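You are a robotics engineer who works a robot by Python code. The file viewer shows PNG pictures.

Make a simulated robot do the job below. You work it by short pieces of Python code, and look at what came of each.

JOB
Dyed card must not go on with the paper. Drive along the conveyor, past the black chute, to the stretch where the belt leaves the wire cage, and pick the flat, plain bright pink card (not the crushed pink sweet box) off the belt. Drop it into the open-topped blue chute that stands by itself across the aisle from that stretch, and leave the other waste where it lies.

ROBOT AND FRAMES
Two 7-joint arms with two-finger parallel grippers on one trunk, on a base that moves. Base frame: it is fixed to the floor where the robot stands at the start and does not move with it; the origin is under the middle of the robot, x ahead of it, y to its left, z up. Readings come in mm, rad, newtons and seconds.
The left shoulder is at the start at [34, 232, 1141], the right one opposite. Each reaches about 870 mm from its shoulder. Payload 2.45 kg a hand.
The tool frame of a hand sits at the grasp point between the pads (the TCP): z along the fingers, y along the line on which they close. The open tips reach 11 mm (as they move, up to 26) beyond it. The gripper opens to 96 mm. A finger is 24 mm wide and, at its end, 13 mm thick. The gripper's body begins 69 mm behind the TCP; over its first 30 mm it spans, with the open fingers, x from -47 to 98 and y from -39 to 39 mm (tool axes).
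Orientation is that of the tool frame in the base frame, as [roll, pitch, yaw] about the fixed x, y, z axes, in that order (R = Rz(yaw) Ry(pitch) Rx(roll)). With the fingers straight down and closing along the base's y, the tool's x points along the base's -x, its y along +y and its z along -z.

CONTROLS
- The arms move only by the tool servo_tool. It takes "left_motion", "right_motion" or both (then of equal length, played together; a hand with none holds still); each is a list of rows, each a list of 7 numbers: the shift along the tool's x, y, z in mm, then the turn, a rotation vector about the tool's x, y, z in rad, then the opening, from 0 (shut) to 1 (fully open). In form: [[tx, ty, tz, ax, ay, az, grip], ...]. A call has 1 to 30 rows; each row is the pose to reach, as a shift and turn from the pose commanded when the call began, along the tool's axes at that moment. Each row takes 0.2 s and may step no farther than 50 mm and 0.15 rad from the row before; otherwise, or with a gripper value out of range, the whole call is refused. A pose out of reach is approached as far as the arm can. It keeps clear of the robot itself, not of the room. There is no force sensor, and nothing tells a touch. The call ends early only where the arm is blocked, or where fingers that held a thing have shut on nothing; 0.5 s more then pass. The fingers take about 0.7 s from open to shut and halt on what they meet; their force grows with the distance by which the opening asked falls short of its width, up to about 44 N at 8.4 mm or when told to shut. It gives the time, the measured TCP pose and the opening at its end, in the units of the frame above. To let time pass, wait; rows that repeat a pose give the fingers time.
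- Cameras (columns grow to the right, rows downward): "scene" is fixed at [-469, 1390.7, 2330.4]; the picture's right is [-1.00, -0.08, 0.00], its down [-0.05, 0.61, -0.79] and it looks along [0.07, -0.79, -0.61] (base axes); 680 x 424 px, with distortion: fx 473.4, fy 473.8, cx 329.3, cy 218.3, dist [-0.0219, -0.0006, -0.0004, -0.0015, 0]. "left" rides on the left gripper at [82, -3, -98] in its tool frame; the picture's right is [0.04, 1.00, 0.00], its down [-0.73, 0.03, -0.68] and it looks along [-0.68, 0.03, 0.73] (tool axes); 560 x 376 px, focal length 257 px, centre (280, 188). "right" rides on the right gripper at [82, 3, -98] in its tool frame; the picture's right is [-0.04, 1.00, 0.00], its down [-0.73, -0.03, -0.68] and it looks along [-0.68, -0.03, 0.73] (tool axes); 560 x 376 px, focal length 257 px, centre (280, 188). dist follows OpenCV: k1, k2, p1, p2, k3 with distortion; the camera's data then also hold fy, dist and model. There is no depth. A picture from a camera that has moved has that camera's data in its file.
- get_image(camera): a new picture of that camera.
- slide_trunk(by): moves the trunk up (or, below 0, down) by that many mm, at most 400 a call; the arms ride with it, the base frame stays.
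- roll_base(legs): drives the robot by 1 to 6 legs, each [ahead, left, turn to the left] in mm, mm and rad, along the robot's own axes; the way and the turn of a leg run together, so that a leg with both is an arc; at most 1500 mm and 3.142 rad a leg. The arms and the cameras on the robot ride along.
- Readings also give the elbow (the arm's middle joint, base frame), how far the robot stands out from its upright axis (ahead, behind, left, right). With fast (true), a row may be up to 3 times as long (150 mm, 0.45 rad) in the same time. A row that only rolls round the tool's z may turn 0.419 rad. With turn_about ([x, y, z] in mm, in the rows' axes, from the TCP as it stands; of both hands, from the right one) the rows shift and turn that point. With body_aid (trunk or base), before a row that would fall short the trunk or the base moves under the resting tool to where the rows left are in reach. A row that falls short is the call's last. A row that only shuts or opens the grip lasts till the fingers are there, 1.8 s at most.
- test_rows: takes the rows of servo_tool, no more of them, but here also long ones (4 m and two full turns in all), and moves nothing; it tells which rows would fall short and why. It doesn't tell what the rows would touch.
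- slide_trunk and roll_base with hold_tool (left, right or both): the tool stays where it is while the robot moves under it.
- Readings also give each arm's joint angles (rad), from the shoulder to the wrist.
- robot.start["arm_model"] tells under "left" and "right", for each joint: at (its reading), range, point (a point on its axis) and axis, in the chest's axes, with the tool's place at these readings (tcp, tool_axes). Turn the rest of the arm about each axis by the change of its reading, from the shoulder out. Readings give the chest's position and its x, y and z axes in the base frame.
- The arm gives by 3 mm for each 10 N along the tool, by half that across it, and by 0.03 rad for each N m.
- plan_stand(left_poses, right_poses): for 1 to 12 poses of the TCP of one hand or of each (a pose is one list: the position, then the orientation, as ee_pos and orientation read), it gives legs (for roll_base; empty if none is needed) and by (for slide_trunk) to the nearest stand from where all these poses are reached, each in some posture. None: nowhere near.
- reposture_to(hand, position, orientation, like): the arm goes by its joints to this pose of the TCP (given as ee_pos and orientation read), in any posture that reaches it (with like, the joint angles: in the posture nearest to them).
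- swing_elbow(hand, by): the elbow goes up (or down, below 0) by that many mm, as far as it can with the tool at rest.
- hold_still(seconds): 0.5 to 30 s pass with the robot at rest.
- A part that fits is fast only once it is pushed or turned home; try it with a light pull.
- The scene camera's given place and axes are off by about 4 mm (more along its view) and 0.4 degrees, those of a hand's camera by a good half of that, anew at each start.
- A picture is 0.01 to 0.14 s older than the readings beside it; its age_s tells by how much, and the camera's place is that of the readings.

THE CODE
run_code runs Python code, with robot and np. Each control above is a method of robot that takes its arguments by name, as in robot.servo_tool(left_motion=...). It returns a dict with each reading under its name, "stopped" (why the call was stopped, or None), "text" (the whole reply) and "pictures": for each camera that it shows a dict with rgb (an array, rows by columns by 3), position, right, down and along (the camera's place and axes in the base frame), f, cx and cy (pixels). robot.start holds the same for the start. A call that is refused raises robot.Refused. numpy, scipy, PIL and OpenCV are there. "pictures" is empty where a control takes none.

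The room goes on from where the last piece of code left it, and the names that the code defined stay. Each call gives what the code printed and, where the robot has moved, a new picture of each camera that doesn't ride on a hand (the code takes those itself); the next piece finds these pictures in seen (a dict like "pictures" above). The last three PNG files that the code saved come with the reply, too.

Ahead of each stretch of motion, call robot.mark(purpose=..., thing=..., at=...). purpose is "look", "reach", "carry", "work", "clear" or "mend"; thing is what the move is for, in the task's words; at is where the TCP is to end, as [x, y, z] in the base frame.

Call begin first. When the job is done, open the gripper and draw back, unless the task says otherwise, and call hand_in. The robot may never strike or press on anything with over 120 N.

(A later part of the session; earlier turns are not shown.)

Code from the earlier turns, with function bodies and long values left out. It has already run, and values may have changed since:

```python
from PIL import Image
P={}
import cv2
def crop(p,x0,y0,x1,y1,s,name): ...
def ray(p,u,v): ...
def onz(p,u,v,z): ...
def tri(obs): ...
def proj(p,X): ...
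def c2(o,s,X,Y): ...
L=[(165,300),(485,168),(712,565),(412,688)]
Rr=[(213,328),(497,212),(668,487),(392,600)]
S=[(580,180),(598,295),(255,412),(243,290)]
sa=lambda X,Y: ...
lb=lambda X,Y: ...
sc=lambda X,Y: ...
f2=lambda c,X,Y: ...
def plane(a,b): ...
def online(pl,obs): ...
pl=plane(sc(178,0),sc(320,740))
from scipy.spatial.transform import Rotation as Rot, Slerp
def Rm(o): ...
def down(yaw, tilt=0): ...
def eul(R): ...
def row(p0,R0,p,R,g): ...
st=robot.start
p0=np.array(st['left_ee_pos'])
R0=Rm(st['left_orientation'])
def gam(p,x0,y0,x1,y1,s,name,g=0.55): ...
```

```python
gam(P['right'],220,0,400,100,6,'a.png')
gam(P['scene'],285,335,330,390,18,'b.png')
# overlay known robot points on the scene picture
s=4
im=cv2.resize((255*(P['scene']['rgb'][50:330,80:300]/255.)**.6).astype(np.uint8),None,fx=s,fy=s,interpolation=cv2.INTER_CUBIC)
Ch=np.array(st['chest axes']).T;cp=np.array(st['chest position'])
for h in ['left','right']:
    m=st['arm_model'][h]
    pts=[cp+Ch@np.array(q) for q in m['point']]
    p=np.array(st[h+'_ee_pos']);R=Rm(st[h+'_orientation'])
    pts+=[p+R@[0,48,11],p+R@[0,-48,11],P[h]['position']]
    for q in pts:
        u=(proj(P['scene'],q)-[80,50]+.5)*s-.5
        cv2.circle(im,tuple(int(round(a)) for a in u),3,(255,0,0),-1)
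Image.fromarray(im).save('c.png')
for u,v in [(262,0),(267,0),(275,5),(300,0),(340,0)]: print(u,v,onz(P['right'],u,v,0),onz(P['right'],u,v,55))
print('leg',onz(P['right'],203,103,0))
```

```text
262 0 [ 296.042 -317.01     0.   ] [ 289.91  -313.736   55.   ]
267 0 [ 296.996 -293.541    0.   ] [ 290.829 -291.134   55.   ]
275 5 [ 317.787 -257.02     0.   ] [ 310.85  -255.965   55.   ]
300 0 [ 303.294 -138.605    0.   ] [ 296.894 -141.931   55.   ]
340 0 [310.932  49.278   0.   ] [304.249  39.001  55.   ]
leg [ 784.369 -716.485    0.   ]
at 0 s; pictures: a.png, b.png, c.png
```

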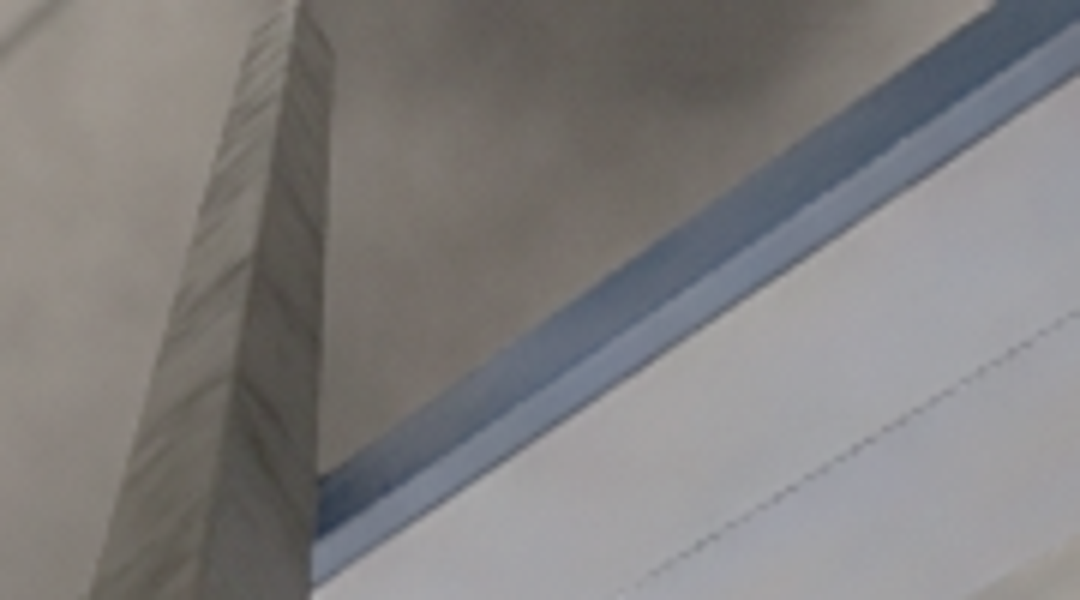

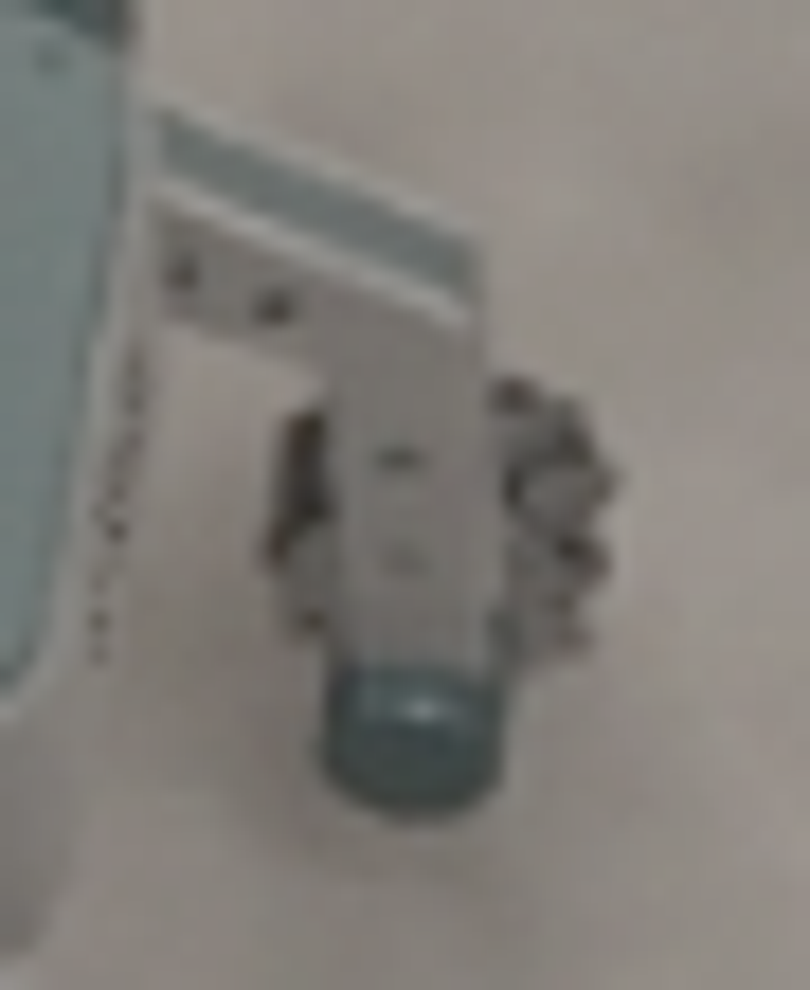

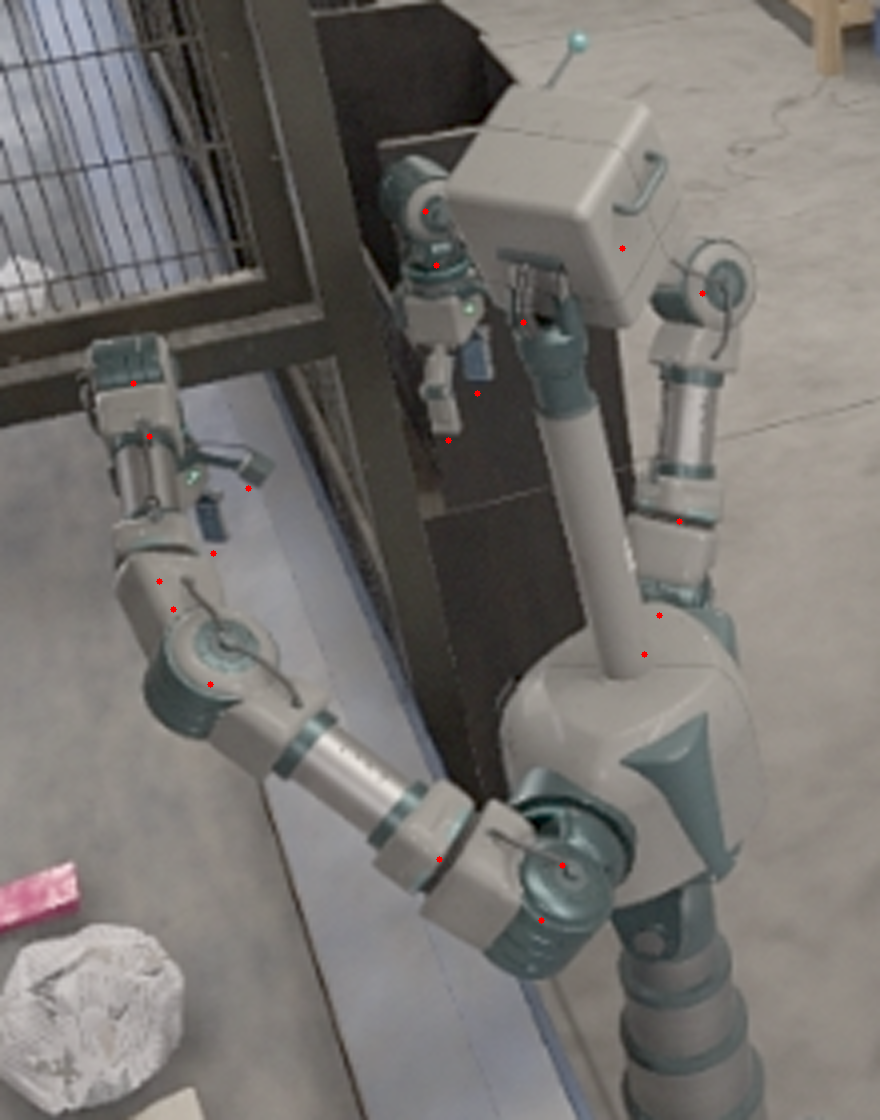

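```python
def bez(pts,s):
    pts=[np.array(p,float) for p in pts]
    while len(pts)>1: pts=[a*(1-s)+b*s for a,b in zip(pts[:-1],pts[1:])]
    return pts[0]
def rows(p0,R0,ctrl,R1,g0,g1=None,step=38,nmin=3):
    g1=g0 if g1 is None else g1
    ss=np.linspace(0,1,201);pp=np.array([bez([p0]+list(ctrl),s) for s in ss])
    al=np.r_[0,np.cumsum(np.linalg.norm(np.diff(pp,axis=0),axis=1))]
    rv=Rot.from_matrix(R0.T@R1).as_rotvec()
    n=int(max(nmin,np.ceil(1.35*al[-1]/step),np.ceil(1.35*np.linalg.norm(rv)/0.12)))
    out=[]
    for i in range(1,n+1):
        x=i/n;e=0.3*x+0.7*(3*x*x-2*x**3)
        p=bez([p0]+list(ctrl),np.interp(e*al[-1],al,ss))
        out.append([float(a) for a in [*(R0.T@(p-p0)),*(rv*e),g0+(g1-g0)*e]])
    return out
def pose(r,h='left'): return np.array(r[h+'_ee_pos'],float),Rm(r[h+'_orientation'])
def snap(c,name,s=2):
    p=robot.get_image(camera=c)['pictures'][c]
    im=Image.fromarray(p['rgb']);im.resize((im.width*s,im.height*s),Image.LANCZOS).save(name);return p
m=rows(p0,R0,[[475,-35,1130],[595,0,1060]],down(0.5),1)
t=robot.test_rows(left_motion=m);print(len(m),t['text'])
if 'fall short' not in t['text']:
    robot.mark(purpose='reach',thing='flat bright pink card',at=[595,0,1060])
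    r=robot.servo_tool(left_motion=m);print(r['text'])
    L1=snap('left','l1.png')
```

```text
11 every row is in reach
time: 3.4
left_ee_pos: [593.9, 3.4, 1061.6]
left_orientation: [-3.141, 0.004, -2.644]
left_opening: 96.0
left_joint angles: [1.965, 0.066, -1.778, 0.953, 1.936, -1.611, 1.358]
left_elbow: [362.7, 226.9, 1246.4]
right_ee_pos: [210.2, -232.5, 1387.8]
right_orientation: [3.14, -0.001, -3.141]
right_opening: 96.2
right_joint angles: [0.276, 2.548, 0.721, 1.676, -0.309, 2.011, -2.412]
right_elbow: [-3.8, -404.7, 1436.4]
left joints allow a turn about the tool's z of: [4.363, -1.745]
trunk travel left (down, up): [-309.0, 257.0]
robot x, y, heading: [-3.0, 0.3, -0.0]
stands out: [647.0, 301.0, 300.0, 492.0]
chest position: [17.7, -1.3, 1142.1]
chest axes: [[0.9975, 0.0001, -0.0708], [0.0, 1.0, 0.0015], [0.0708, -0.0015, 0.9975]]
at 3 s; pictures: scene, l1.png
```

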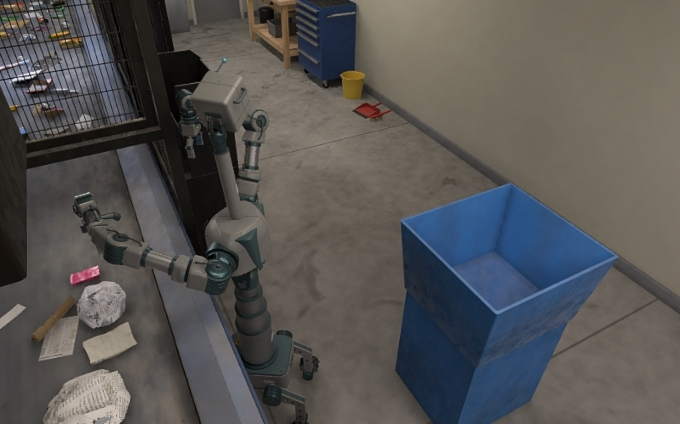

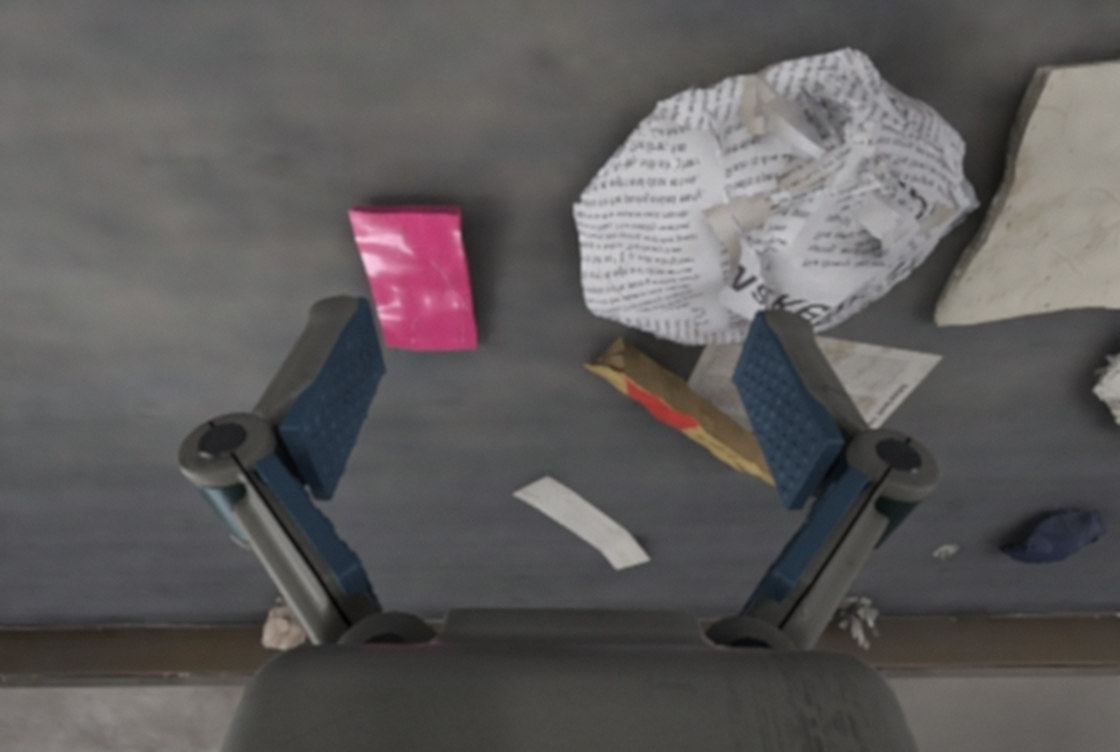

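```python
robot.mark(purpose='reach',thing='flat bright pink card',at=[595,0,1060])
r=robot.roll_base(legs=[[0,0,-0.72]],hold_tool='left');print(r['text'])
L2=snap('left','l2.png')
crop(L1,160,90,260,190,10,'a.png')
R2=snap('right','r2.png')
```

```text
time: 9.6
left_ee_pos: [595.1, 2.4, 1060.7]
left_orientation: [-3.141, -0.001, -2.645]
left_opening: 96.0
left_joint angles: [2.241, 1.199, -1.939, 1.806, 1.819, -1.712, 1.806]
left_elbow: [482.3, 297.5, 1217.7]
right_ee_pos: [4.3, -312.6, 1388.4]
right_orientation: [3.141, -0.002, 2.42]
right_opening: 96.2
right_joint angles: [0.274, 2.548, 0.719, 1.674, -0.311, 2.012, -2.414]
right_elbow: [-273.2, -303.1, 1435.8]
trunk travel left (down, up): [-310.0, 257.0]
robot x, y, heading: [1.2, 2.1, -0.725]
stands out: [512.0, 309.0, 616.0, 488.0]
chest position: [12.7, -9.7, 1142.0]
chest axes: [[0.7478, -0.6602, -0.0703], [0.6618, 0.7497, -0.001], [0.0534, -0.0458, 0.9975]]
at 10 s; pictures: scene, l2.png, a.png, r2.png
```

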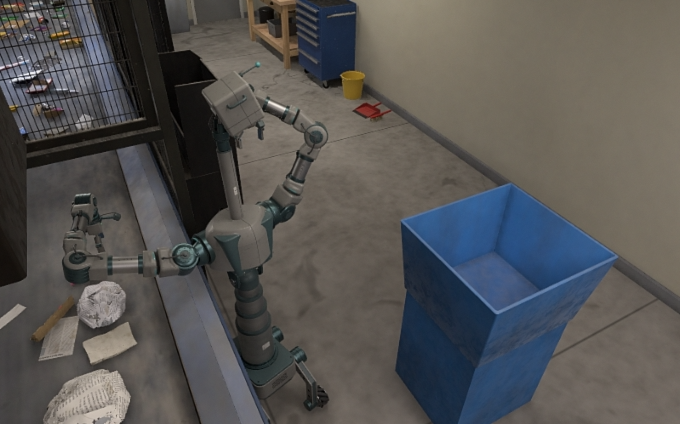

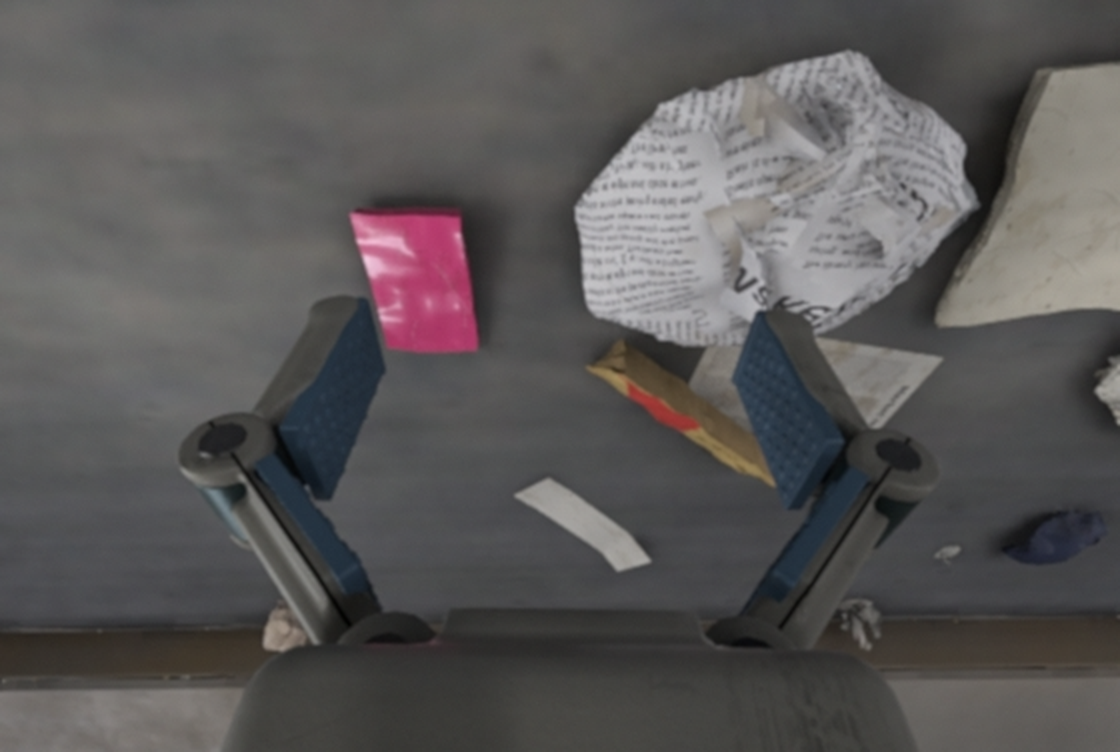

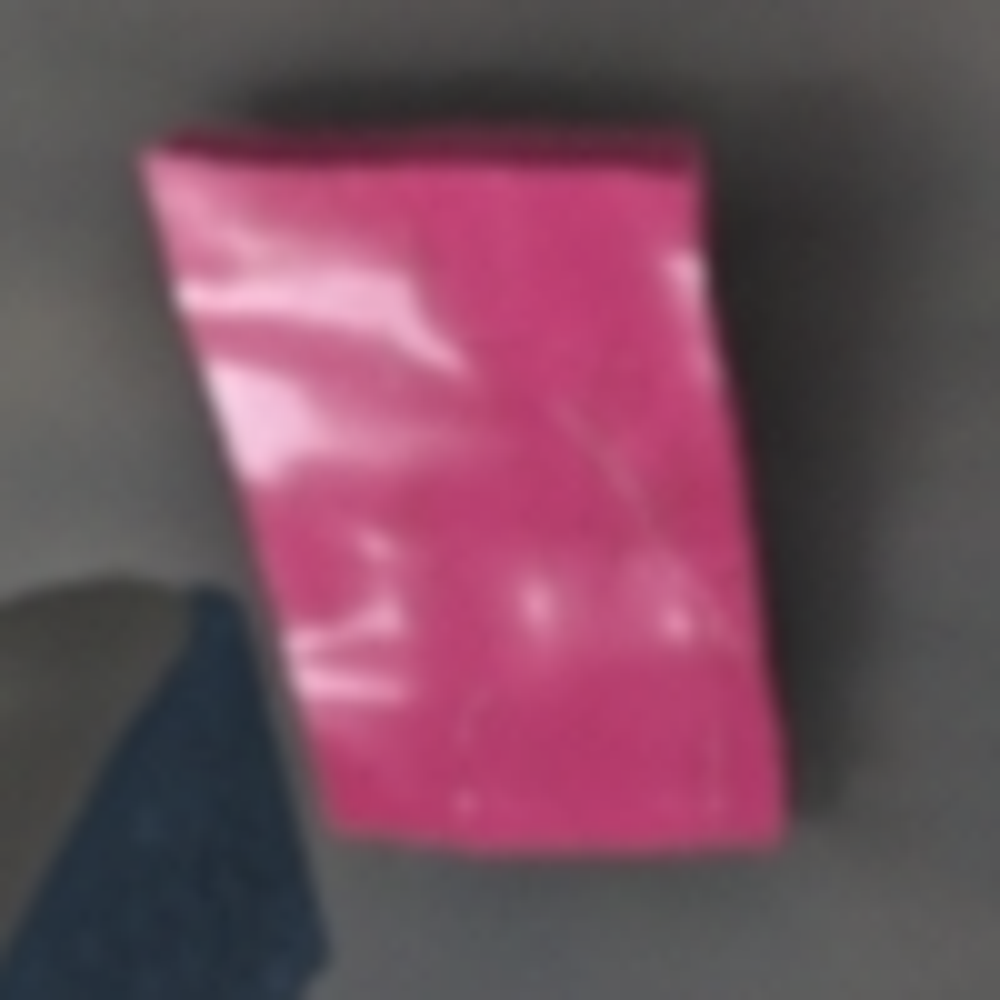

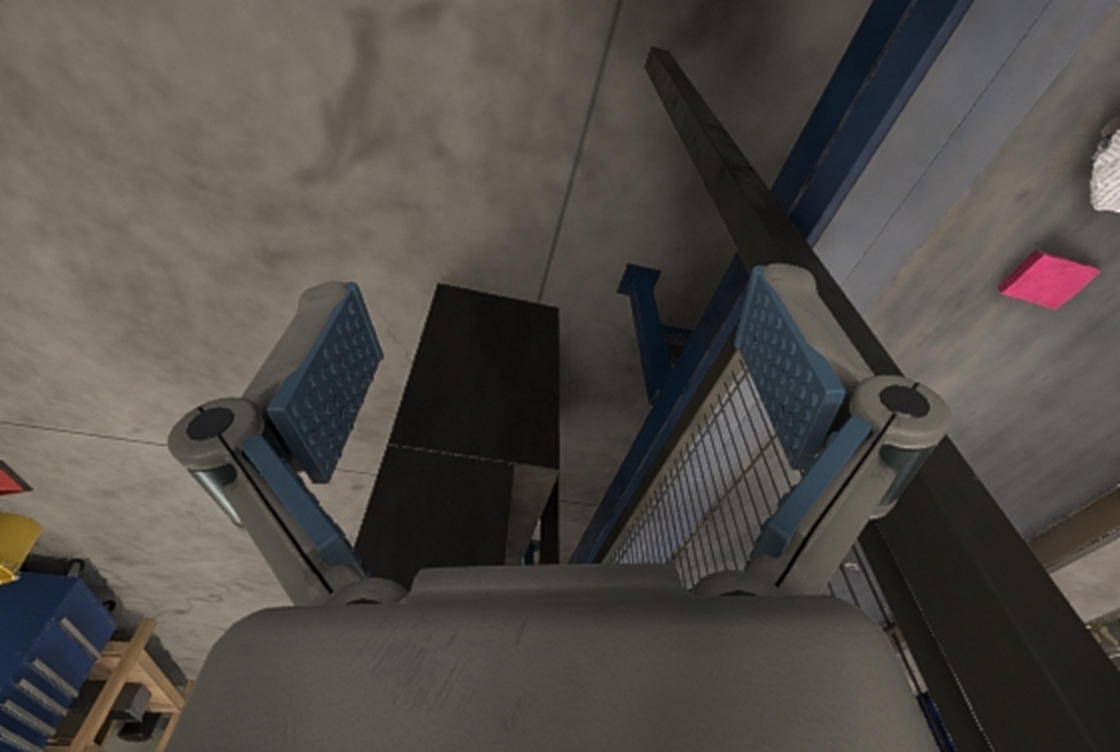

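```python
K1=[(140,155),(700,178),(792,845),(335,830)]
for l,k,s in zip(L,K1,S):
    ol=(P['left'],*c2((255,120),12,*l));ok=(L1,*c2((160,90),10,*k));os_=(P['scene'],*c2((50,250),12,*s))
    print(tri([ol,ok]),tri([ol,ok,os_]),tri([ok,os_]))
g2=lambda p,X,Y:(p,*c2((0,0),2,X,Y))
for nm,s,l,k in [('news1',(436,748),(701,419),(942,356)),('strip1',(159,465),(212,800),(548,476)),('strip2',(108,443),(178,842),(513,494))]:
    print(nm,tri([lb(*l),g2(L1,*k)]),tri([sa(*s),g2(L1,*k)]))
print('post',[onz(*g2(R2,*q),0) for q in [(644,68),(652,46),(668,51)]])
```

```text
(array([741.64 , -85.243, 812.28 ]), [0.3, 0.3]) (array([705.136, -81.046, 868.554]), [2.8, 3.6, 1.0]) (array([702.337, -77.362, 873.086]), [1.4, 1.4])
(array([703.328, -16.96 , 815.412]), [1.4, 1.4]) (array([671.216, -21.743, 870.078]), [1.6, 3.7, 3.2]) (array([670.059, -20.227, 871.714]), [3.3, 3.3])
(array([755.583,  30.393, 880.955]), [0.7, 0.7]) (array([774.286,  35.693, 857.305]), [1.0, 1.0, 0.3]) (array([773.529,  36.473, 858.043]), [0.2, 0.2])
(array([863.053, -22.305, 797.294]), [0.6, 0.6]) (array([812.34 , -26.112, 854.762]), [2.0, 2.5, 0.6]) (array([810.233, -24.521, 856.144]), [1.3, 1.3])
news1 (array([600.891, 374.437, 838.136]), [0.3, 0.3]) (array([598.152, 373.447, 837.012]), [3.3, 3.3])
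strip1 (array([891.628, 164.724, 855.89 ]), [1.1, 1.1]) (array([901.703, 171.574, 846.081]), [0.3, 0.3])
strip2 (array([942.197, 151.337, 851.897]), [1.1, 1.1]) (array([949.271, 155.682, 845.985]), [0.1, 0.1])
post [array([ 313.306, -317.269,    0.   ]), array([ 288.965, -273.861,    0.   ]), array([ 324.992, -251.555,    0.   ])]
at 10 s; pictures: none, as the robot has not moved
```

```python
p,R=pose(r)
tgt=[724,-35,935]
m=rows(p,R,[[690,-45,1020],tgt],down(0.495),1)
t=robot.test_rows(left_motion=m+[row(p,R,[742,-25,850],down(0.495),1)]);print(len(m),t['text'])
if 'fall short' not in t['text']:
    robot.mark(purpose='reach',thing='flat bright pink card',at=tgt)
    r=robot.servo_tool(left_motion=m);print(r['text'])
    L3=snap('left','l3.png')
    S3=robot.get_image(camera='scene')['pictures']['scene']
    crop(S3,40,215,130,305,11,'a.png')
    crop(L3,200,10,360,190,6,'b.png')
```

```text
7 every row is in reach
time: 11.5
left_ee_pos: [725.1, -34.5, 934.9]
left_orientation: [3.14, -0.002, -2.645]
left_opening: 96.0
left_joint angles: [1.894, 0.958, -1.99, 1.241, 1.778, -1.422, 1.457]
left_elbow: [518.0, 210.0, 1186.8]
right_ee_pos: [4.4, -312.5, 1388.6]
right_orientation: [3.141, -0.002, 2.42]
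right_opening: 96.2
right_joint angles: [0.276, 2.546, 0.719, 1.676, -0.311, 2.012, -2.412]
right_elbow: [-273.2, -303.1, 1435.8]
left joints allow a turn about the tool's z of: [4.363, -1.571]
trunk travel left (down, up): [-310.0, 257.0]
robot x, y, heading: [1.3, 2.1, -0.725]
stands out: [633.0, 309.0, 572.0, 488.0]
chest position: [14.7, -10.6, 1142.1]
chest axes: [[0.7479, -0.6601, -0.0708], [0.6617, 0.7498, -0.0011], [0.0539, -0.046, 0.9975]]
at 11 s; pictures: scene, l3.png, a.png, b.png
```

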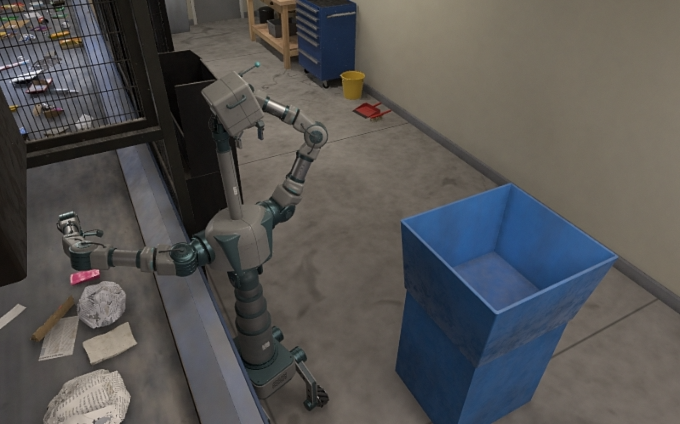

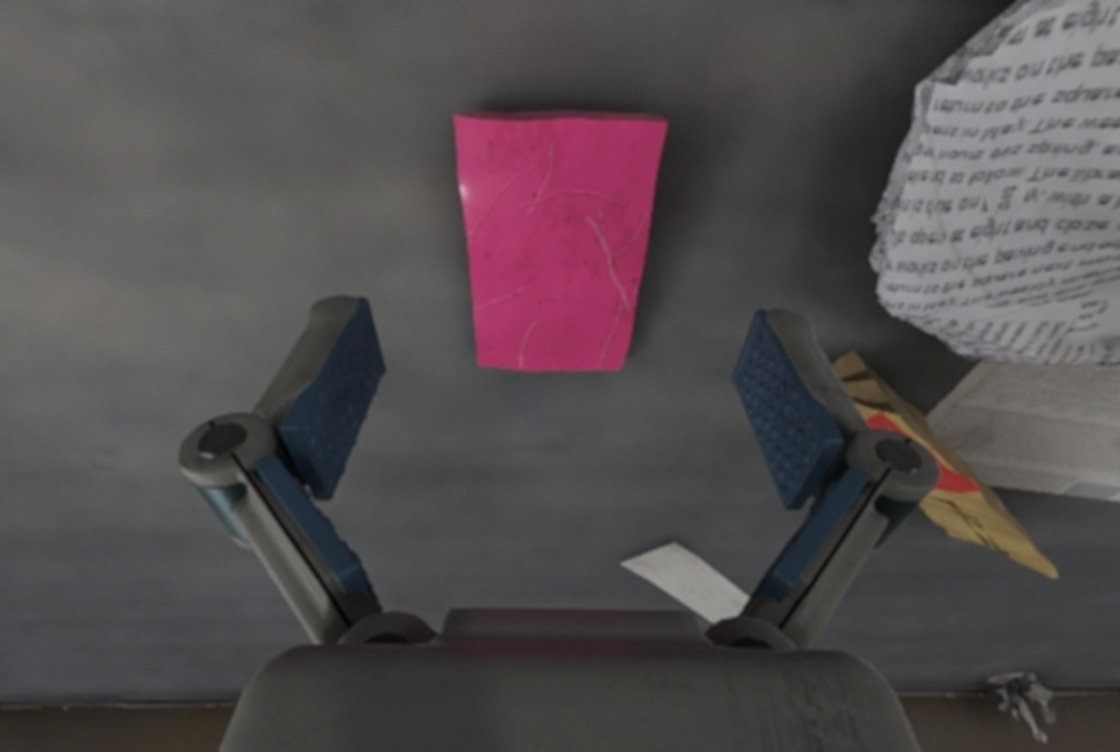

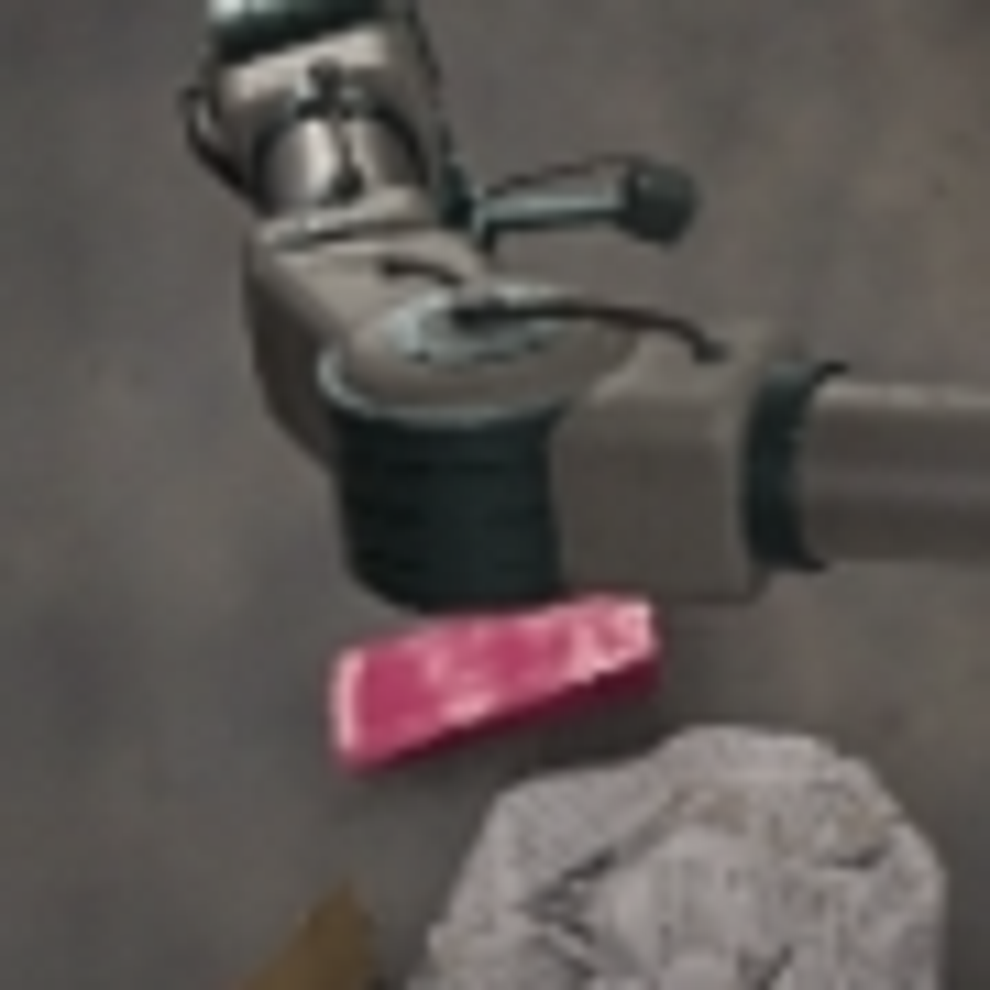

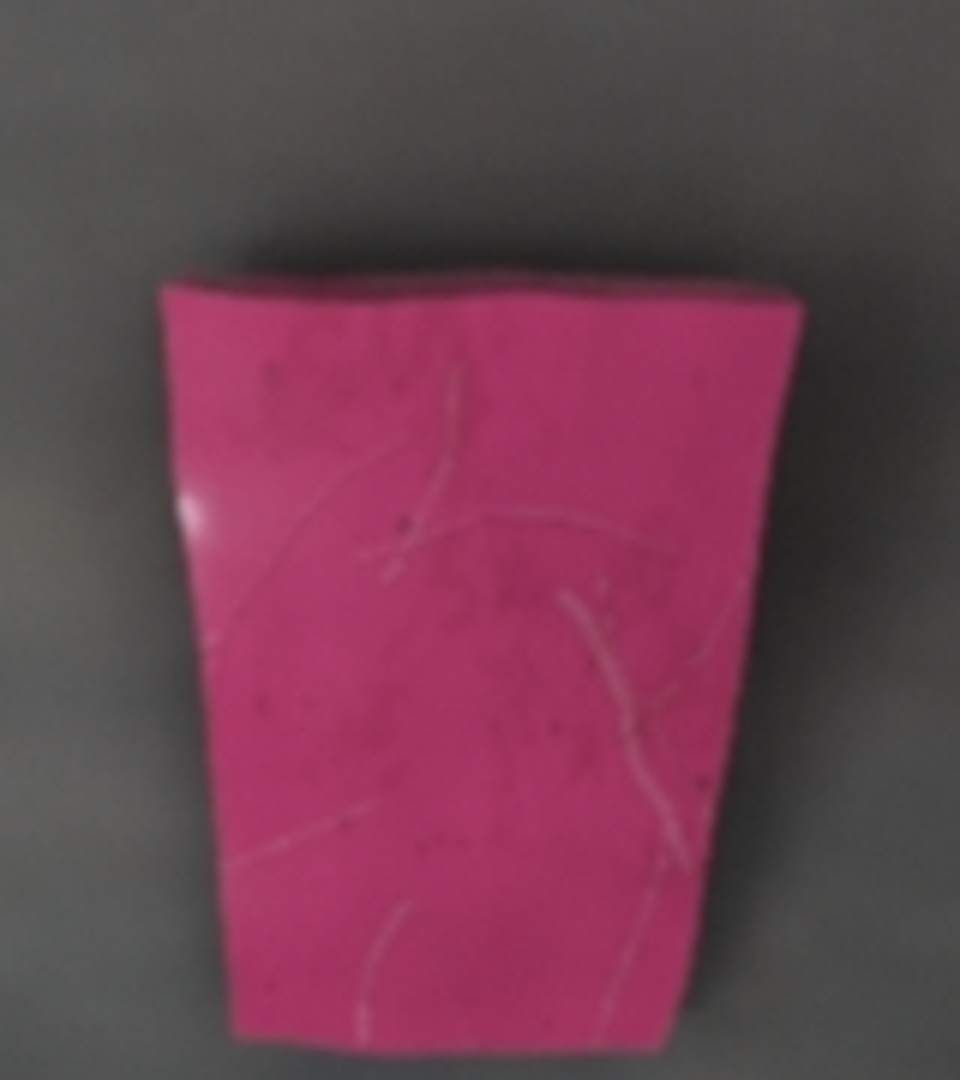

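```python
K3=[(160,288),(806,305),(668,1050),(233,1035)]
p,R=pose(r)
C=[]
for l,k,k3 in zip(L,K1,K3):
    ol=(P['left'],*c2((255,120),12,*l));ok=(L1,*c2((160,90),10,*k));o3=(L3,*c2((200,10),6,*k3))
    x=tri([ol,ok,o3]);C.append(x[0])
    print(x,tri([ok,o3]),R.T@(x[0]-p))
C=np.array(C);print(C.mean(0),[np.linalg.norm(C[i]-C[(i+1)%4]) for i in range(4)])
print('lower near corners',tri([(L1,*c2((160,90),10,185,125)),(L3,*c2((200,10),6,185,275))]),tri([(L1,*c2((160,90),10,700,132)),(L3,*c2((200,10),6,790,288))]))
for nm,l,k,k3 in [('strip1',(212,800),(548,476),(676,542)),('strip2',(178,842),(513,494),(620,564))]:
    print(nm,tri([lb(*l),g2(L1,*k),g2(L3,*k3)]),tri([g2(L1,*k),g2(L3,*k3)]))
# plane sweep on the belt's own texture
from scipy.ndimage import map_coordinates,gaussian_filter
def ortho(pc,z,a,b):
    A,B=np.meshgrid(a,b,indexing='ij');e1=np.array([np.cos(.495),np.sin(.495),0]);e2=np.array([-np.sin(.495),np.cos(.495),0])
    X=np.array([742,-25,z])+A[...,None]*e1+B[...,None]*e2-pc['position']
    zz=X@pc['along'];u=pc['cx']+pc['f']*(X@pc['right'])/zz;v=pc['cy']+pc['f']*(X@pc['down'])/zz
    return map_coordinates(pc['rgb'].astype(float).mean(2),[v,u],order=1)
for a,b in [(np.arange(-60,60,1.),np.arange(-200,-70,1.)),(np.arange(90,200,1.),np.arange(-10,70,1.))]:
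    o=[]
    for z in range(820,866,3):
        I=[ortho(q,z,a,b) for q in (L2,L3)];I=[gaussian_filter(i,2)-gaussian_filter(i,12) for i in I]
        o.append((z,round(float(np.corrcoef(I[0].ravel(),I[1].ravel())[0,1]),2)))
    print(o)
for q in [(12,48,11),(-12,48,11),(12,-48,11),(-12,-48,11)]: print(q,proj(L3,p+R@q)*2)
```

```text
(array([717.495, -81.632, 849.462]), [2.7, 1.7, 1.4]) (array([715.153, -79.922, 854.998]), [0.3, 0.3]) [ 28.971 -37.952  85.436]
(array([680.902, -20.043, 855.786]), [2.1, 1.9, 0.3]) (array([681.317, -19.009, 855.776]), [0.8, 0.8]) [31.813 33.641 79.232]
(array([786.657,  39.035, 841.796]), [1.2, 1.5, 0.5]) (array([789.357,  41.154, 838.269]), [0.6, 0.6]) [-89.343  35.177  92.982]
(array([824.67 , -24.846, 839.162]), [2.5, 1.2, 1.8]) (array([825.197, -23.819, 837.123]), [0.8, 0.8]) [-92.334 -39.103  95.491]
[752.431 -21.872 846.551] [np.float64(71.9177827046421), np.float64(121.94309291521377), np.float64(74.3819359521891), np.float64(121.72714997853431)]
lower near corners (array([717.672, -78.161, 839.513]), [0.4, 0.4]) (array([681.485, -19.765, 846.12 ]), [0.5, 0.5])
strip1 (array([907.049, 172.562, 840.809]), [1.8, 2.2, 1.5]) (array([913.102, 178.271, 835.628]), [1.0, 1.0])
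strip2 (array([956.098, 157.282, 839.628]), [1.6, 2.0, 1.2]) (array([962.995, 162.43 , 834.691]), [0.8, 0.8])
[(820, 0.17), (823, 0.13), (826, 0.1), (829, 0.08), (832, 0.08), (835, 0.07), (838, 0.05), (841, 0.03), (844, 0.02), (847, 0.02), (850, 0.02), (853, 0.01), (856, -0.0), (859, -0.01), (862, -0.01), (865, 0.01)]
[(820, 0.82), (823, 0.78), (826, 0.84), (829, 0.85), (832, 0.85), (835, 0.83), (838, 0.81), (841, 0.8), (844, 0.76), (847, 0.71), (850, 0.64), (853, 0.56), (856, 0.47), (859, 0.38), (862, 0.29), (865, 0.22)]
(12, 48, 11) [751.095 291.809]
(-12, 48, 11) [726.392 363.106]
(12, -48, 11) [367.272 279.106]
(-12, -48, 11) [385.694 353.243]
at 11 s; pictures: none, as the robot has not moved
```

```python
from scipy.optimize import least_squares
cams={'S':(P['scene'],0),'L0':(P['left'],1),'L1':(L1,1),'L3':(L3,1),'R0':(P['right'],2),'R2':(R2,2)}
h2=lambda X,Y:c2((0,0),2,X,Y)
T=[]
R2c=[(1001,293),(1040,252),(1101,270),(1056,310)]
for i in range(4):
    T.append(('card%d'%i,{'S':c2((50,250),12,*S[i]),'L0':c2((255,120),12,*L[i]),'L1':c2((160,90),10,*K1[i]),'L3':c2((200,10),6,*K3[i]),'R0':c2((315,160),14,*Rr[i]),'R2':h2(*R2c[i])}))
T+=[('strip1',{'S':sa(159,465)[1:],'L0':lb(212,800)[1:],'L1':h2(548,476),'L3':h2(676,542)}),
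('strip2',{'S':sa(108,443)[1:],'L0':lb(178,842)[1:],'L1':h2(513,494),'L3':h2(620,564)}),
('news1',{'S':sa(436,748)[1:],'L0':lb(701,419)[1:],'L1':h2(942,356),'R0':h2(970,293)}),
('news2',{'S':sa(231,786)[1:],'L0':lb(667,590)[1:],'R0':h2(964,348)}),
('cream1',{'S':sa(768,550)[1:],'L0':lb(559,85)[1:],'R0':h2(912,200),'L1':h2(1048,68)}),
('cream3',{'S':sa(545,803)[1:],'L0':lb(929,242)[1:],'R0':h2(1049,236)}),
('floorA',{'R0':h2(162,43),'R2':h2(439,283)}),('floorB',{'R0':h2(305,183),'R2':h2(559,307)}),('floorP',{'R0':(275.2,8),'R2':h2(668,51)})]
def adj(pc,e):
    B=np.array([pc['right'],pc['down'],pc['along']]).T;B2=B@Rot.from_rotvec(e[3:]).as_matrix()
    q=dict(pc);q['position']=pc['position']+B@e[:3];q['right'],q['down'],q['along']=B2.T;return q
sg=np.array([[3,3,6,.005,.005,.005],[1.7,1.7,3,.003,.003,.003],[1.7,1.7,3,.003,.003,.003]])
sv=np.array([.5,.5,.5,.0015,.0015,.0015]);names=list(cams)
pr,Rr0=pose(st,'right');pl0,Rl0=pose(st)
known=[(pr+Rr0@[0,-48,8],c2((80,50),4,481,380)),(pl0+Rl0@[0,-48,8],c2((80,50),4,216,541))]
def getc(x): return {k:adj(cams[k][0],x[:18].reshape(3,6)[cams[k][1]]*sg[cams[k][1]]+x[18:54].reshape(6,6)[j]*sv) for j,k in enumerate(names)}
def res(x):
    cc=getc(x);X=x[54:].reshape(-1,3);o=list(x[:54])
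    for (nm,ob),q in zip(T,X):
        for k,uv in ob.items(): o+=list((proj(cc[k],q)-uv)/0.5)
        if nm.startswith('floor'): o.append(q[2]/3)
    for q,uv in known: o+=list((proj(cc['S'],q)-uv)/0.8)
    return np.array(o)
x0=np.r_[np.zeros(54),np.concatenate([tri([(cams[k][0],*uv) for k,uv in ob.items()])[0] for _,ob in T])]
so=least_squares(res,x0);cov=np.linalg.inv(so.jac.T@so.jac);sd=np.sqrt(np.diag(cov))
print(so.cost,so.x[:18].reshape(3,6))
for (nm,_),q,s in zip(T,so.x[54:].reshape(-1,3),sd[54:].reshape(-1,3)): print(nm,q.round(1),s.round(1))
CC=getc(so.x);S0=CC['S']
fl=np.array([onz(S0,*h2(u,v),0) for u,v in [(792,740),(1062,800)]]);print(fl,fl.mean(0))
for z in [1030,1050,1070]:
    Q=np.array([onz(S0,*h2(u,v),z) for u,v in [(803,441),(1022,366),(1235,514),(993,628)]])
    print(z,Q[:,:2].round().tolist(),Q.mean(0))
```

```text
32.45981386278637 [[-0.3    0.026 -0.196 -1.085 -0.153 -0.051]
 [ 0.376 -1.458 -0.767  0.901  0.762 -0.18 ]
 [ 0.245  1.429 -0.29  -1.722  0.736  1.221]]
card0 [713.3 -81.4 849.4] [1.8 1.4 2.6]
card1 [678.1 -19.5 850.4] [1.6 1.4 2.3]
card2 [784.2  39.7 838.3] [2.  1.5 2.5]
card3 [820.6 -24.6 837.2] [2.5 1.5 2.9]
strip1 [908.2 177.3 834.3] [2.3 1.8 2.5]
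strip2 [957.  161.1 833.9] [2.5 1.9 2.6]
news1 [597.8 382.3 830.5] [1.8 2.  2.5]
news2 [709.6 424.1 832.3] [2.2 2.1 2.7]
cream1 [441.9 221.5 843. ] [1.5 1.6 2.3]
cream3 [497.2 428.1 848.6] [1.7 2.1 2.5]
floorA [  354.  -1210.      0.2] [4.2 5.2 3. ]
floorB [ 710.6 -989.6   -0. ] [4.5 4.7 3. ]
floorP [ 340.1 -252.2   -0. ] [3. 3. 3.]
[[ -710.297  -232.923     0.   ]
 [-1435.907  -100.961     0.   ]] [-1073.102  -166.942     0.   ]
1030 [[-647.0, -294.0], [-1204.0, -645.0], [-1524.0, -124.0], [-968.0, 223.0]] [-1085.81   -209.954  1030.   ]
1050 [[-644.0, -268.0], [-1193.0, -614.0], [-1508.0, -101.0], [-960.0, 241.0]] [-1076.315  -185.332  1050.   ]
1070 [[-642.0, -242.0], [-1181.0, -583.0], [-1492.0, -77.0], [-952.0, 259.0]] [-1066.821  -160.71   1070.   ]
at 11 s; pictures: none, as the robot has not moved
```

```python
p,R=pose(r)
tgt=[741,-26,851]
m=rows(p,R,[[741,-26,905],tgt],down(0.495),1,step=25)
m.append(m[-1][:6]+[0.6])
robot.mark(purpose='reach',thing='flat bright pink card',at=tgt)
r=robot.servo_tool(left_motion=m);print(r['text'])
L4=snap('left','l4.png')
```

```text
time: 14.3
left_ee_pos: [736.7, -28.1, 851.9]
left_orientation: [-3.139, 0.009, -2.643]
left_opening: 69.8
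left_joint angles: [1.738, 0.925, -2.016, 1.148, 1.773, -1.258, 1.401]
left_elbow: [520.9, 195.1, 1151.5]
right_ee_pos: [4.2, -312.3, 1388.6]
right_orientation: [3.141, -0.002, 2.42]
right_opening: 96.2
right_joint angles: [0.276, 2.548, 0.721, 1.674, -0.311, 2.014, -2.414]
right_elbow: [-274.3, -301.5, 1435.7]
left joints allow a turn about the tool's z of: [4.363, -1.571]
trunk travel left (down, up): [-310.0, 257.0]
robot x, y, heading: [1.3, 2.2, -0.725]
stands out: [625.0, 309.0, 565.0, 488.0]
chest position: [14.4, -10.4, 1141.6]
chest axes: [[0.7479, -0.66, -0.0708], [0.6616, 0.7499, -0.0011], [0.0539, -0.046, 0.9975]]
at 14 s; pictures: scene, l4.png
```

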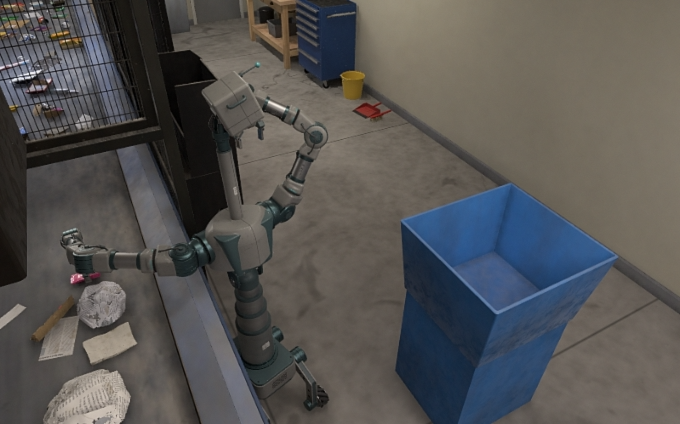

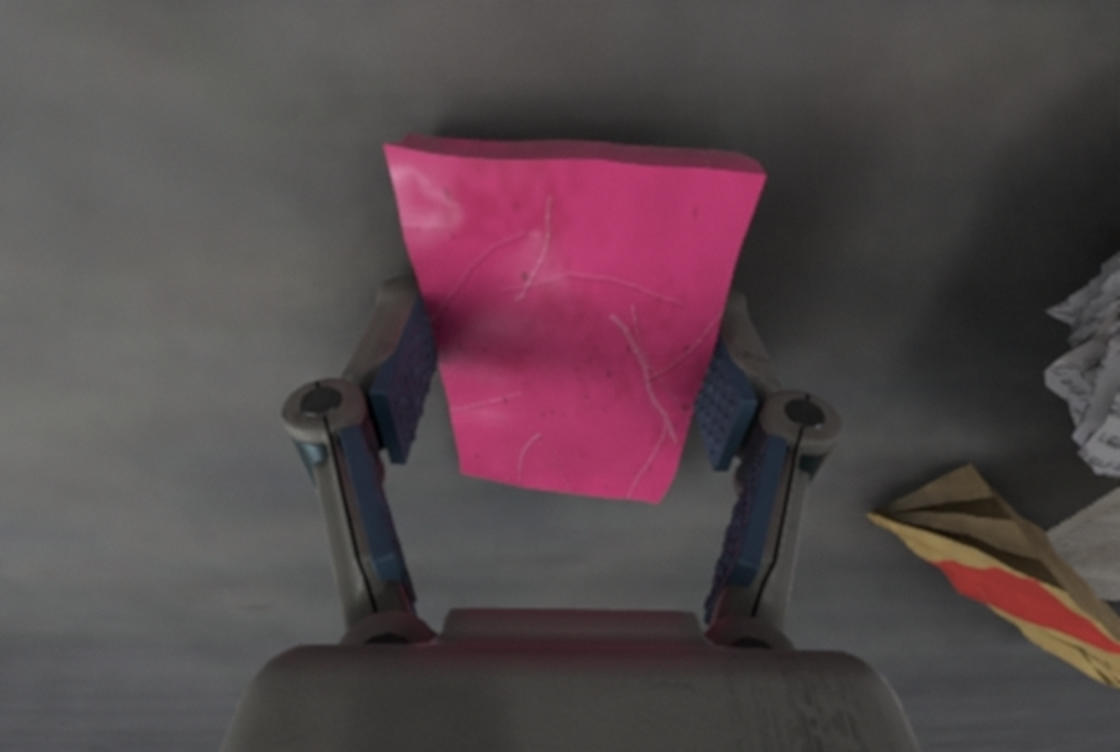

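```python
p,R=pose(r)
tgt=[510,0,1165]
m=rows(p,R,[[737,-28,1010],[610,0,1110],tgt],down(0.2),0.6,step=36)
t=robot.test_rows(left_motion=m);print(len(m),t['text'])
if 'fall short' not in t['text']:
    robot.mark(purpose='carry',thing='flat bright pink card',at=tgt)
    r=robot.servo_tool(left_motion=m);print(r['text'])
    L5=snap('left','l5.png')
```

```text
16 every row is in reach
time: 18.0
left_ee_pos: [512.4, 2.9, 1166.2]
left_orientation: [-3.14, -0.001, -2.946]
left_opening: 69.8
left_joint angles: [2.421, 1.152, -1.806, 1.913, 2.039, -1.913, 1.723]
left_elbow: [470.8, 294.0, 1250.9]
right_ee_pos: [4.2, -312.8, 1388.5]
right_orientation: [3.141, -0.002, 2.42]
right_opening: 96.2
right_joint angles: [0.272, 2.548, 0.719, 1.676, -0.312, 2.011, -2.414]
right_elbow: [-271.8, -304.4, 1435.6]
left joints allow a turn about the tool's z of: [4.712, -1.396]
trunk travel left (down, up): [-310.0, 257.0]
robot x, y, heading: [1.2, 2.2, -0.725]
stands out: [436.0, 310.0, 608.0, 489.0]
chest position: [12.6, -11.1, 1142.1]
chest axes: [[0.748, -0.66, -0.0698], [0.6616, 0.7498, -0.0008], [0.0529, -0.0456, 0.9976]]
at 18 s; pictures: scene, l5.png
```

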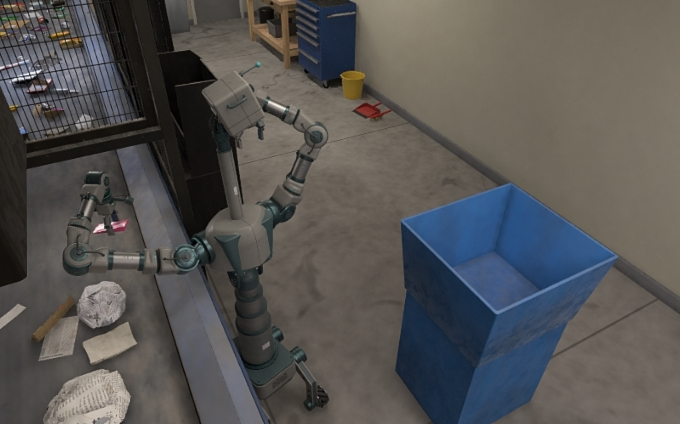

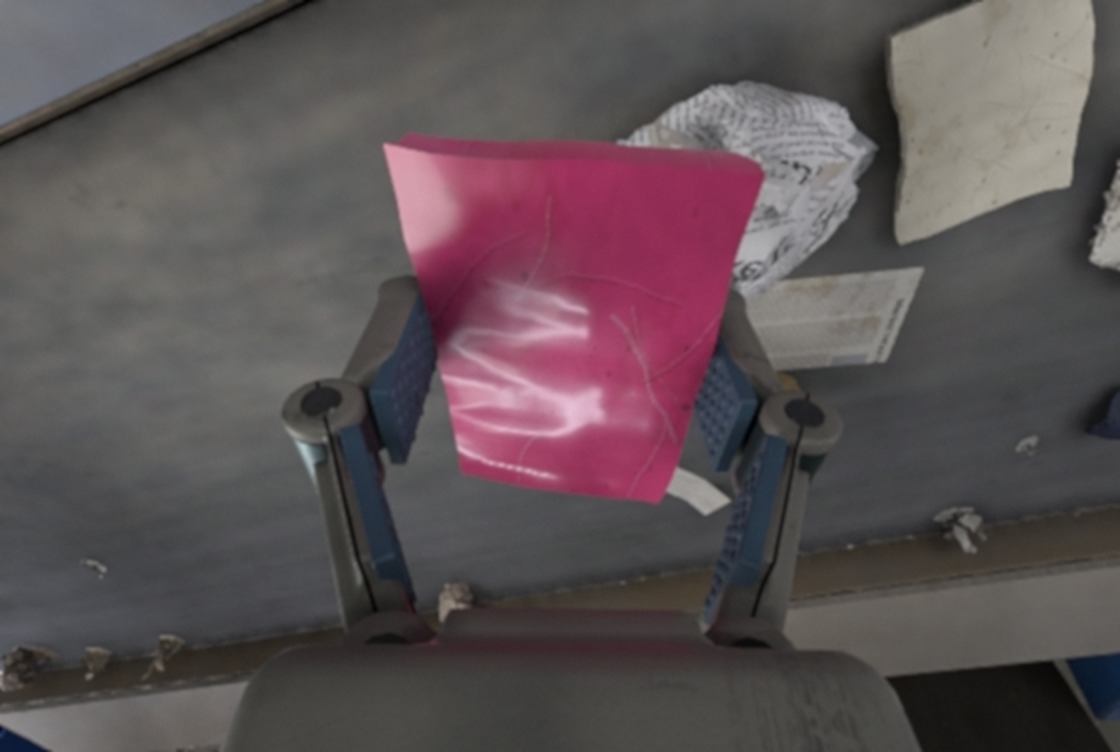

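```python
r2=lambda a:np.array([[np.cos(a),-np.sin(a)],[np.sin(a),np.cos(a)]])
b=np.array(r['robot x, y, heading'])
def V(a): return np.eye(2) if abs(a)<1e-6 else np.array([[np.sin(a),-(1-np.cos(a))],[1-np.cos(a),np.sin(a)]])/a
loc={k:r2(-b[2])@(np.array(r[k][:2])-b[:2]) for k in ['left_ee_pos','left_elbow','right_ee_pos','right_elbow']}
for i,w in enumerate([(301,200),(301,-200),(-301,200),(-301,-200)]): loc['w%d'%i]=np.array(w,float)
nv=np.array([.85,.527]);tv=np.array([-.527,.85])
def boxd(q,n0,n1,t0,t1):
    n,t=q@nv,q@tv;return np.hypot(max(n0-n,0,n-n1),max(t0-t,0,t-t1))
def sim(legs,twist):
    x=b[:2].copy();h=b[2];mn={}
    for a,l,w in legs:
        for s in np.linspace(0,1,60):
            xx=x+r2(h)@((V(w*s) if twist else np.eye(2))@np.array([a,l])*s);hh=h+w*s
            for k,v in loc.items():
                q=xx+r2(hh)@v
                d=(boxd(q,100,1500,-3000,-385),boxd(q,-1280,-727,165,675));mn[k]=np.minimum(mn.get(k,(1e9,1e9)),d)
        x,h=xx,hh
    print('twist' if twist else 'chord',x.round(),h,'hand',(x+r2(h)@loc['left_ee_pos']).round(),{k:v.round().tolist() for k,v in mn.items()})
goal=np.array([-395,135.]);w1=-0.35
v=np.linalg.solve(r2(b[2])@V(w1),goal-b[:2])
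legs=[[float(v[0]),float(v[1]),w1],[0,0,-2.33]];print(legs)
sim(legs,True);sim(legs,False)
```

```text
[[-352.1021209984162, -228.97123688420666, -0.35], [0, 0, -2.33]]
twist [-395.  135.] -3.4050000000000002 hand [-852.  -93.] {'left_ee_pos': [117.0, 0.0], 'left_elbow': [243.0, 89.0], 'right_ee_pos': [286.0, 147.0], 'right_elbow': [560.0, 53.0], 'w0': [155.0, 101.0], 'w1': [207.0, 101.0], 'w2': [435.0, 559.0], 'w3': [625.0, 281.0]}
chord [-414.   64.] -3.4050000000000002 hand [-872. -164.] {'left_ee_pos': [117.0, 0.0], 'left_elbow': [227.0, 139.0], 'right_ee_pos': [286.0, 94.0], 'right_elbow': [560.0, 0.0], 'w0': [155.0, 47.0], 'w1': [207.0, 47.0], 'w2': [418.0, 530.0], 'w3': [579.0, 227.0]}
at 18 s; pictures: none, as the robot has not moved
```

```python
w1=-0.55;g1=np.array([-350,135.])
v=np.linalg.solve(r2(b[2])@V(w1),g1-b[:2])
sim([[v[0],v[1],w1],[0,0,-2.15]],True);sim([[v[0],v[1],w1],[0,0,-2.15]],False)
robot.mark(purpose='carry',thing='flat bright pink card',at=[-850,-90,1166])
r=robot.roll_base(legs=[[float(v[0]),float(v[1]),w1]]);print(r['stopped'],r['robot x, y, heading'],r['left_opening'])
b1=np.array(r['robot x, y, heading'])
if not r['stopped'] and np.linalg.norm(b1[:2]-g1)<40 and r['left_opening']>66:
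    w2=-3.41-b1[2];v=np.linalg.solve(r2(b1[2])@V(w2),np.array([-390,138.])-b1[:2])
    r=robot.roll_base(legs=[[float(v[0]),float(v[1]),float(w2)]])
print(r['text'])
L6=snap('left','l6.png')
```

```text
twist [-350.  135.] -3.425 hand [-812.  -84.] {'left_ee_pos': [117.0, 0.0], 'left_elbow': [205.0, 103.0], 'right_ee_pos': [286.0, 186.0], 'right_elbow': [560.0, 104.0], 'w0': [155.0, 139.0], 'w1': [207.0, 139.0], 'w2': [397.0, 597.0], 'w3': [594.0, 380.0]}
chord [-378.   35.] -3.425 hand [-839. -184.] {'left_ee_pos': [117.0, 0.0], 'left_elbow': [181.0, 173.0], 'right_ee_pos': [286.0, 109.0], 'right_elbow': [560.0, 28.0], 'w0': [155.0, 63.0], 'w1': [207.0, 63.0], 'w2': [373.0, 560.0], 'w3': [526.0, 308.0]}
None [-344.4, 137.9, -1.275] 69.8
time: 26.6
left_ee_pos: [-857.4, -80.6, 1164.8]
left_orientation: [-3.14, -0.006, 0.628]
left_opening: 69.8
left_joint angles: [2.419, 1.152, -1.806, 1.909, 2.04, -1.913, 1.723]
left_elbow: [-695.1, -330.7, 1251.0]
right_ee_pos: [-527.6, 419.2, 1388.8]
right_orientation: [-3.142, -0.001, -0.292]
right_opening: 96.2
right_joint angles: [0.272, 2.548, 0.719, 1.676, -0.312, 2.011, -2.414]
right_elbow: [-273.2, 529.8, 1435.4]
trunk travel left (down, up): [-310.0, 257.0]
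robot x, y, heading: [-393.0, 139.0, 2.85]
stands out: [437.0, 293.0, 608.0, 489.0]
chest position: [-407.3, 141.2, 1140.8]
chest axes: [[-0.9557, 0.286, -0.07], [-0.2867, -0.958, -0.0008], [-0.0673, 0.0193, 0.9975]]
at 27 s; pictures: scene, l6.png
```

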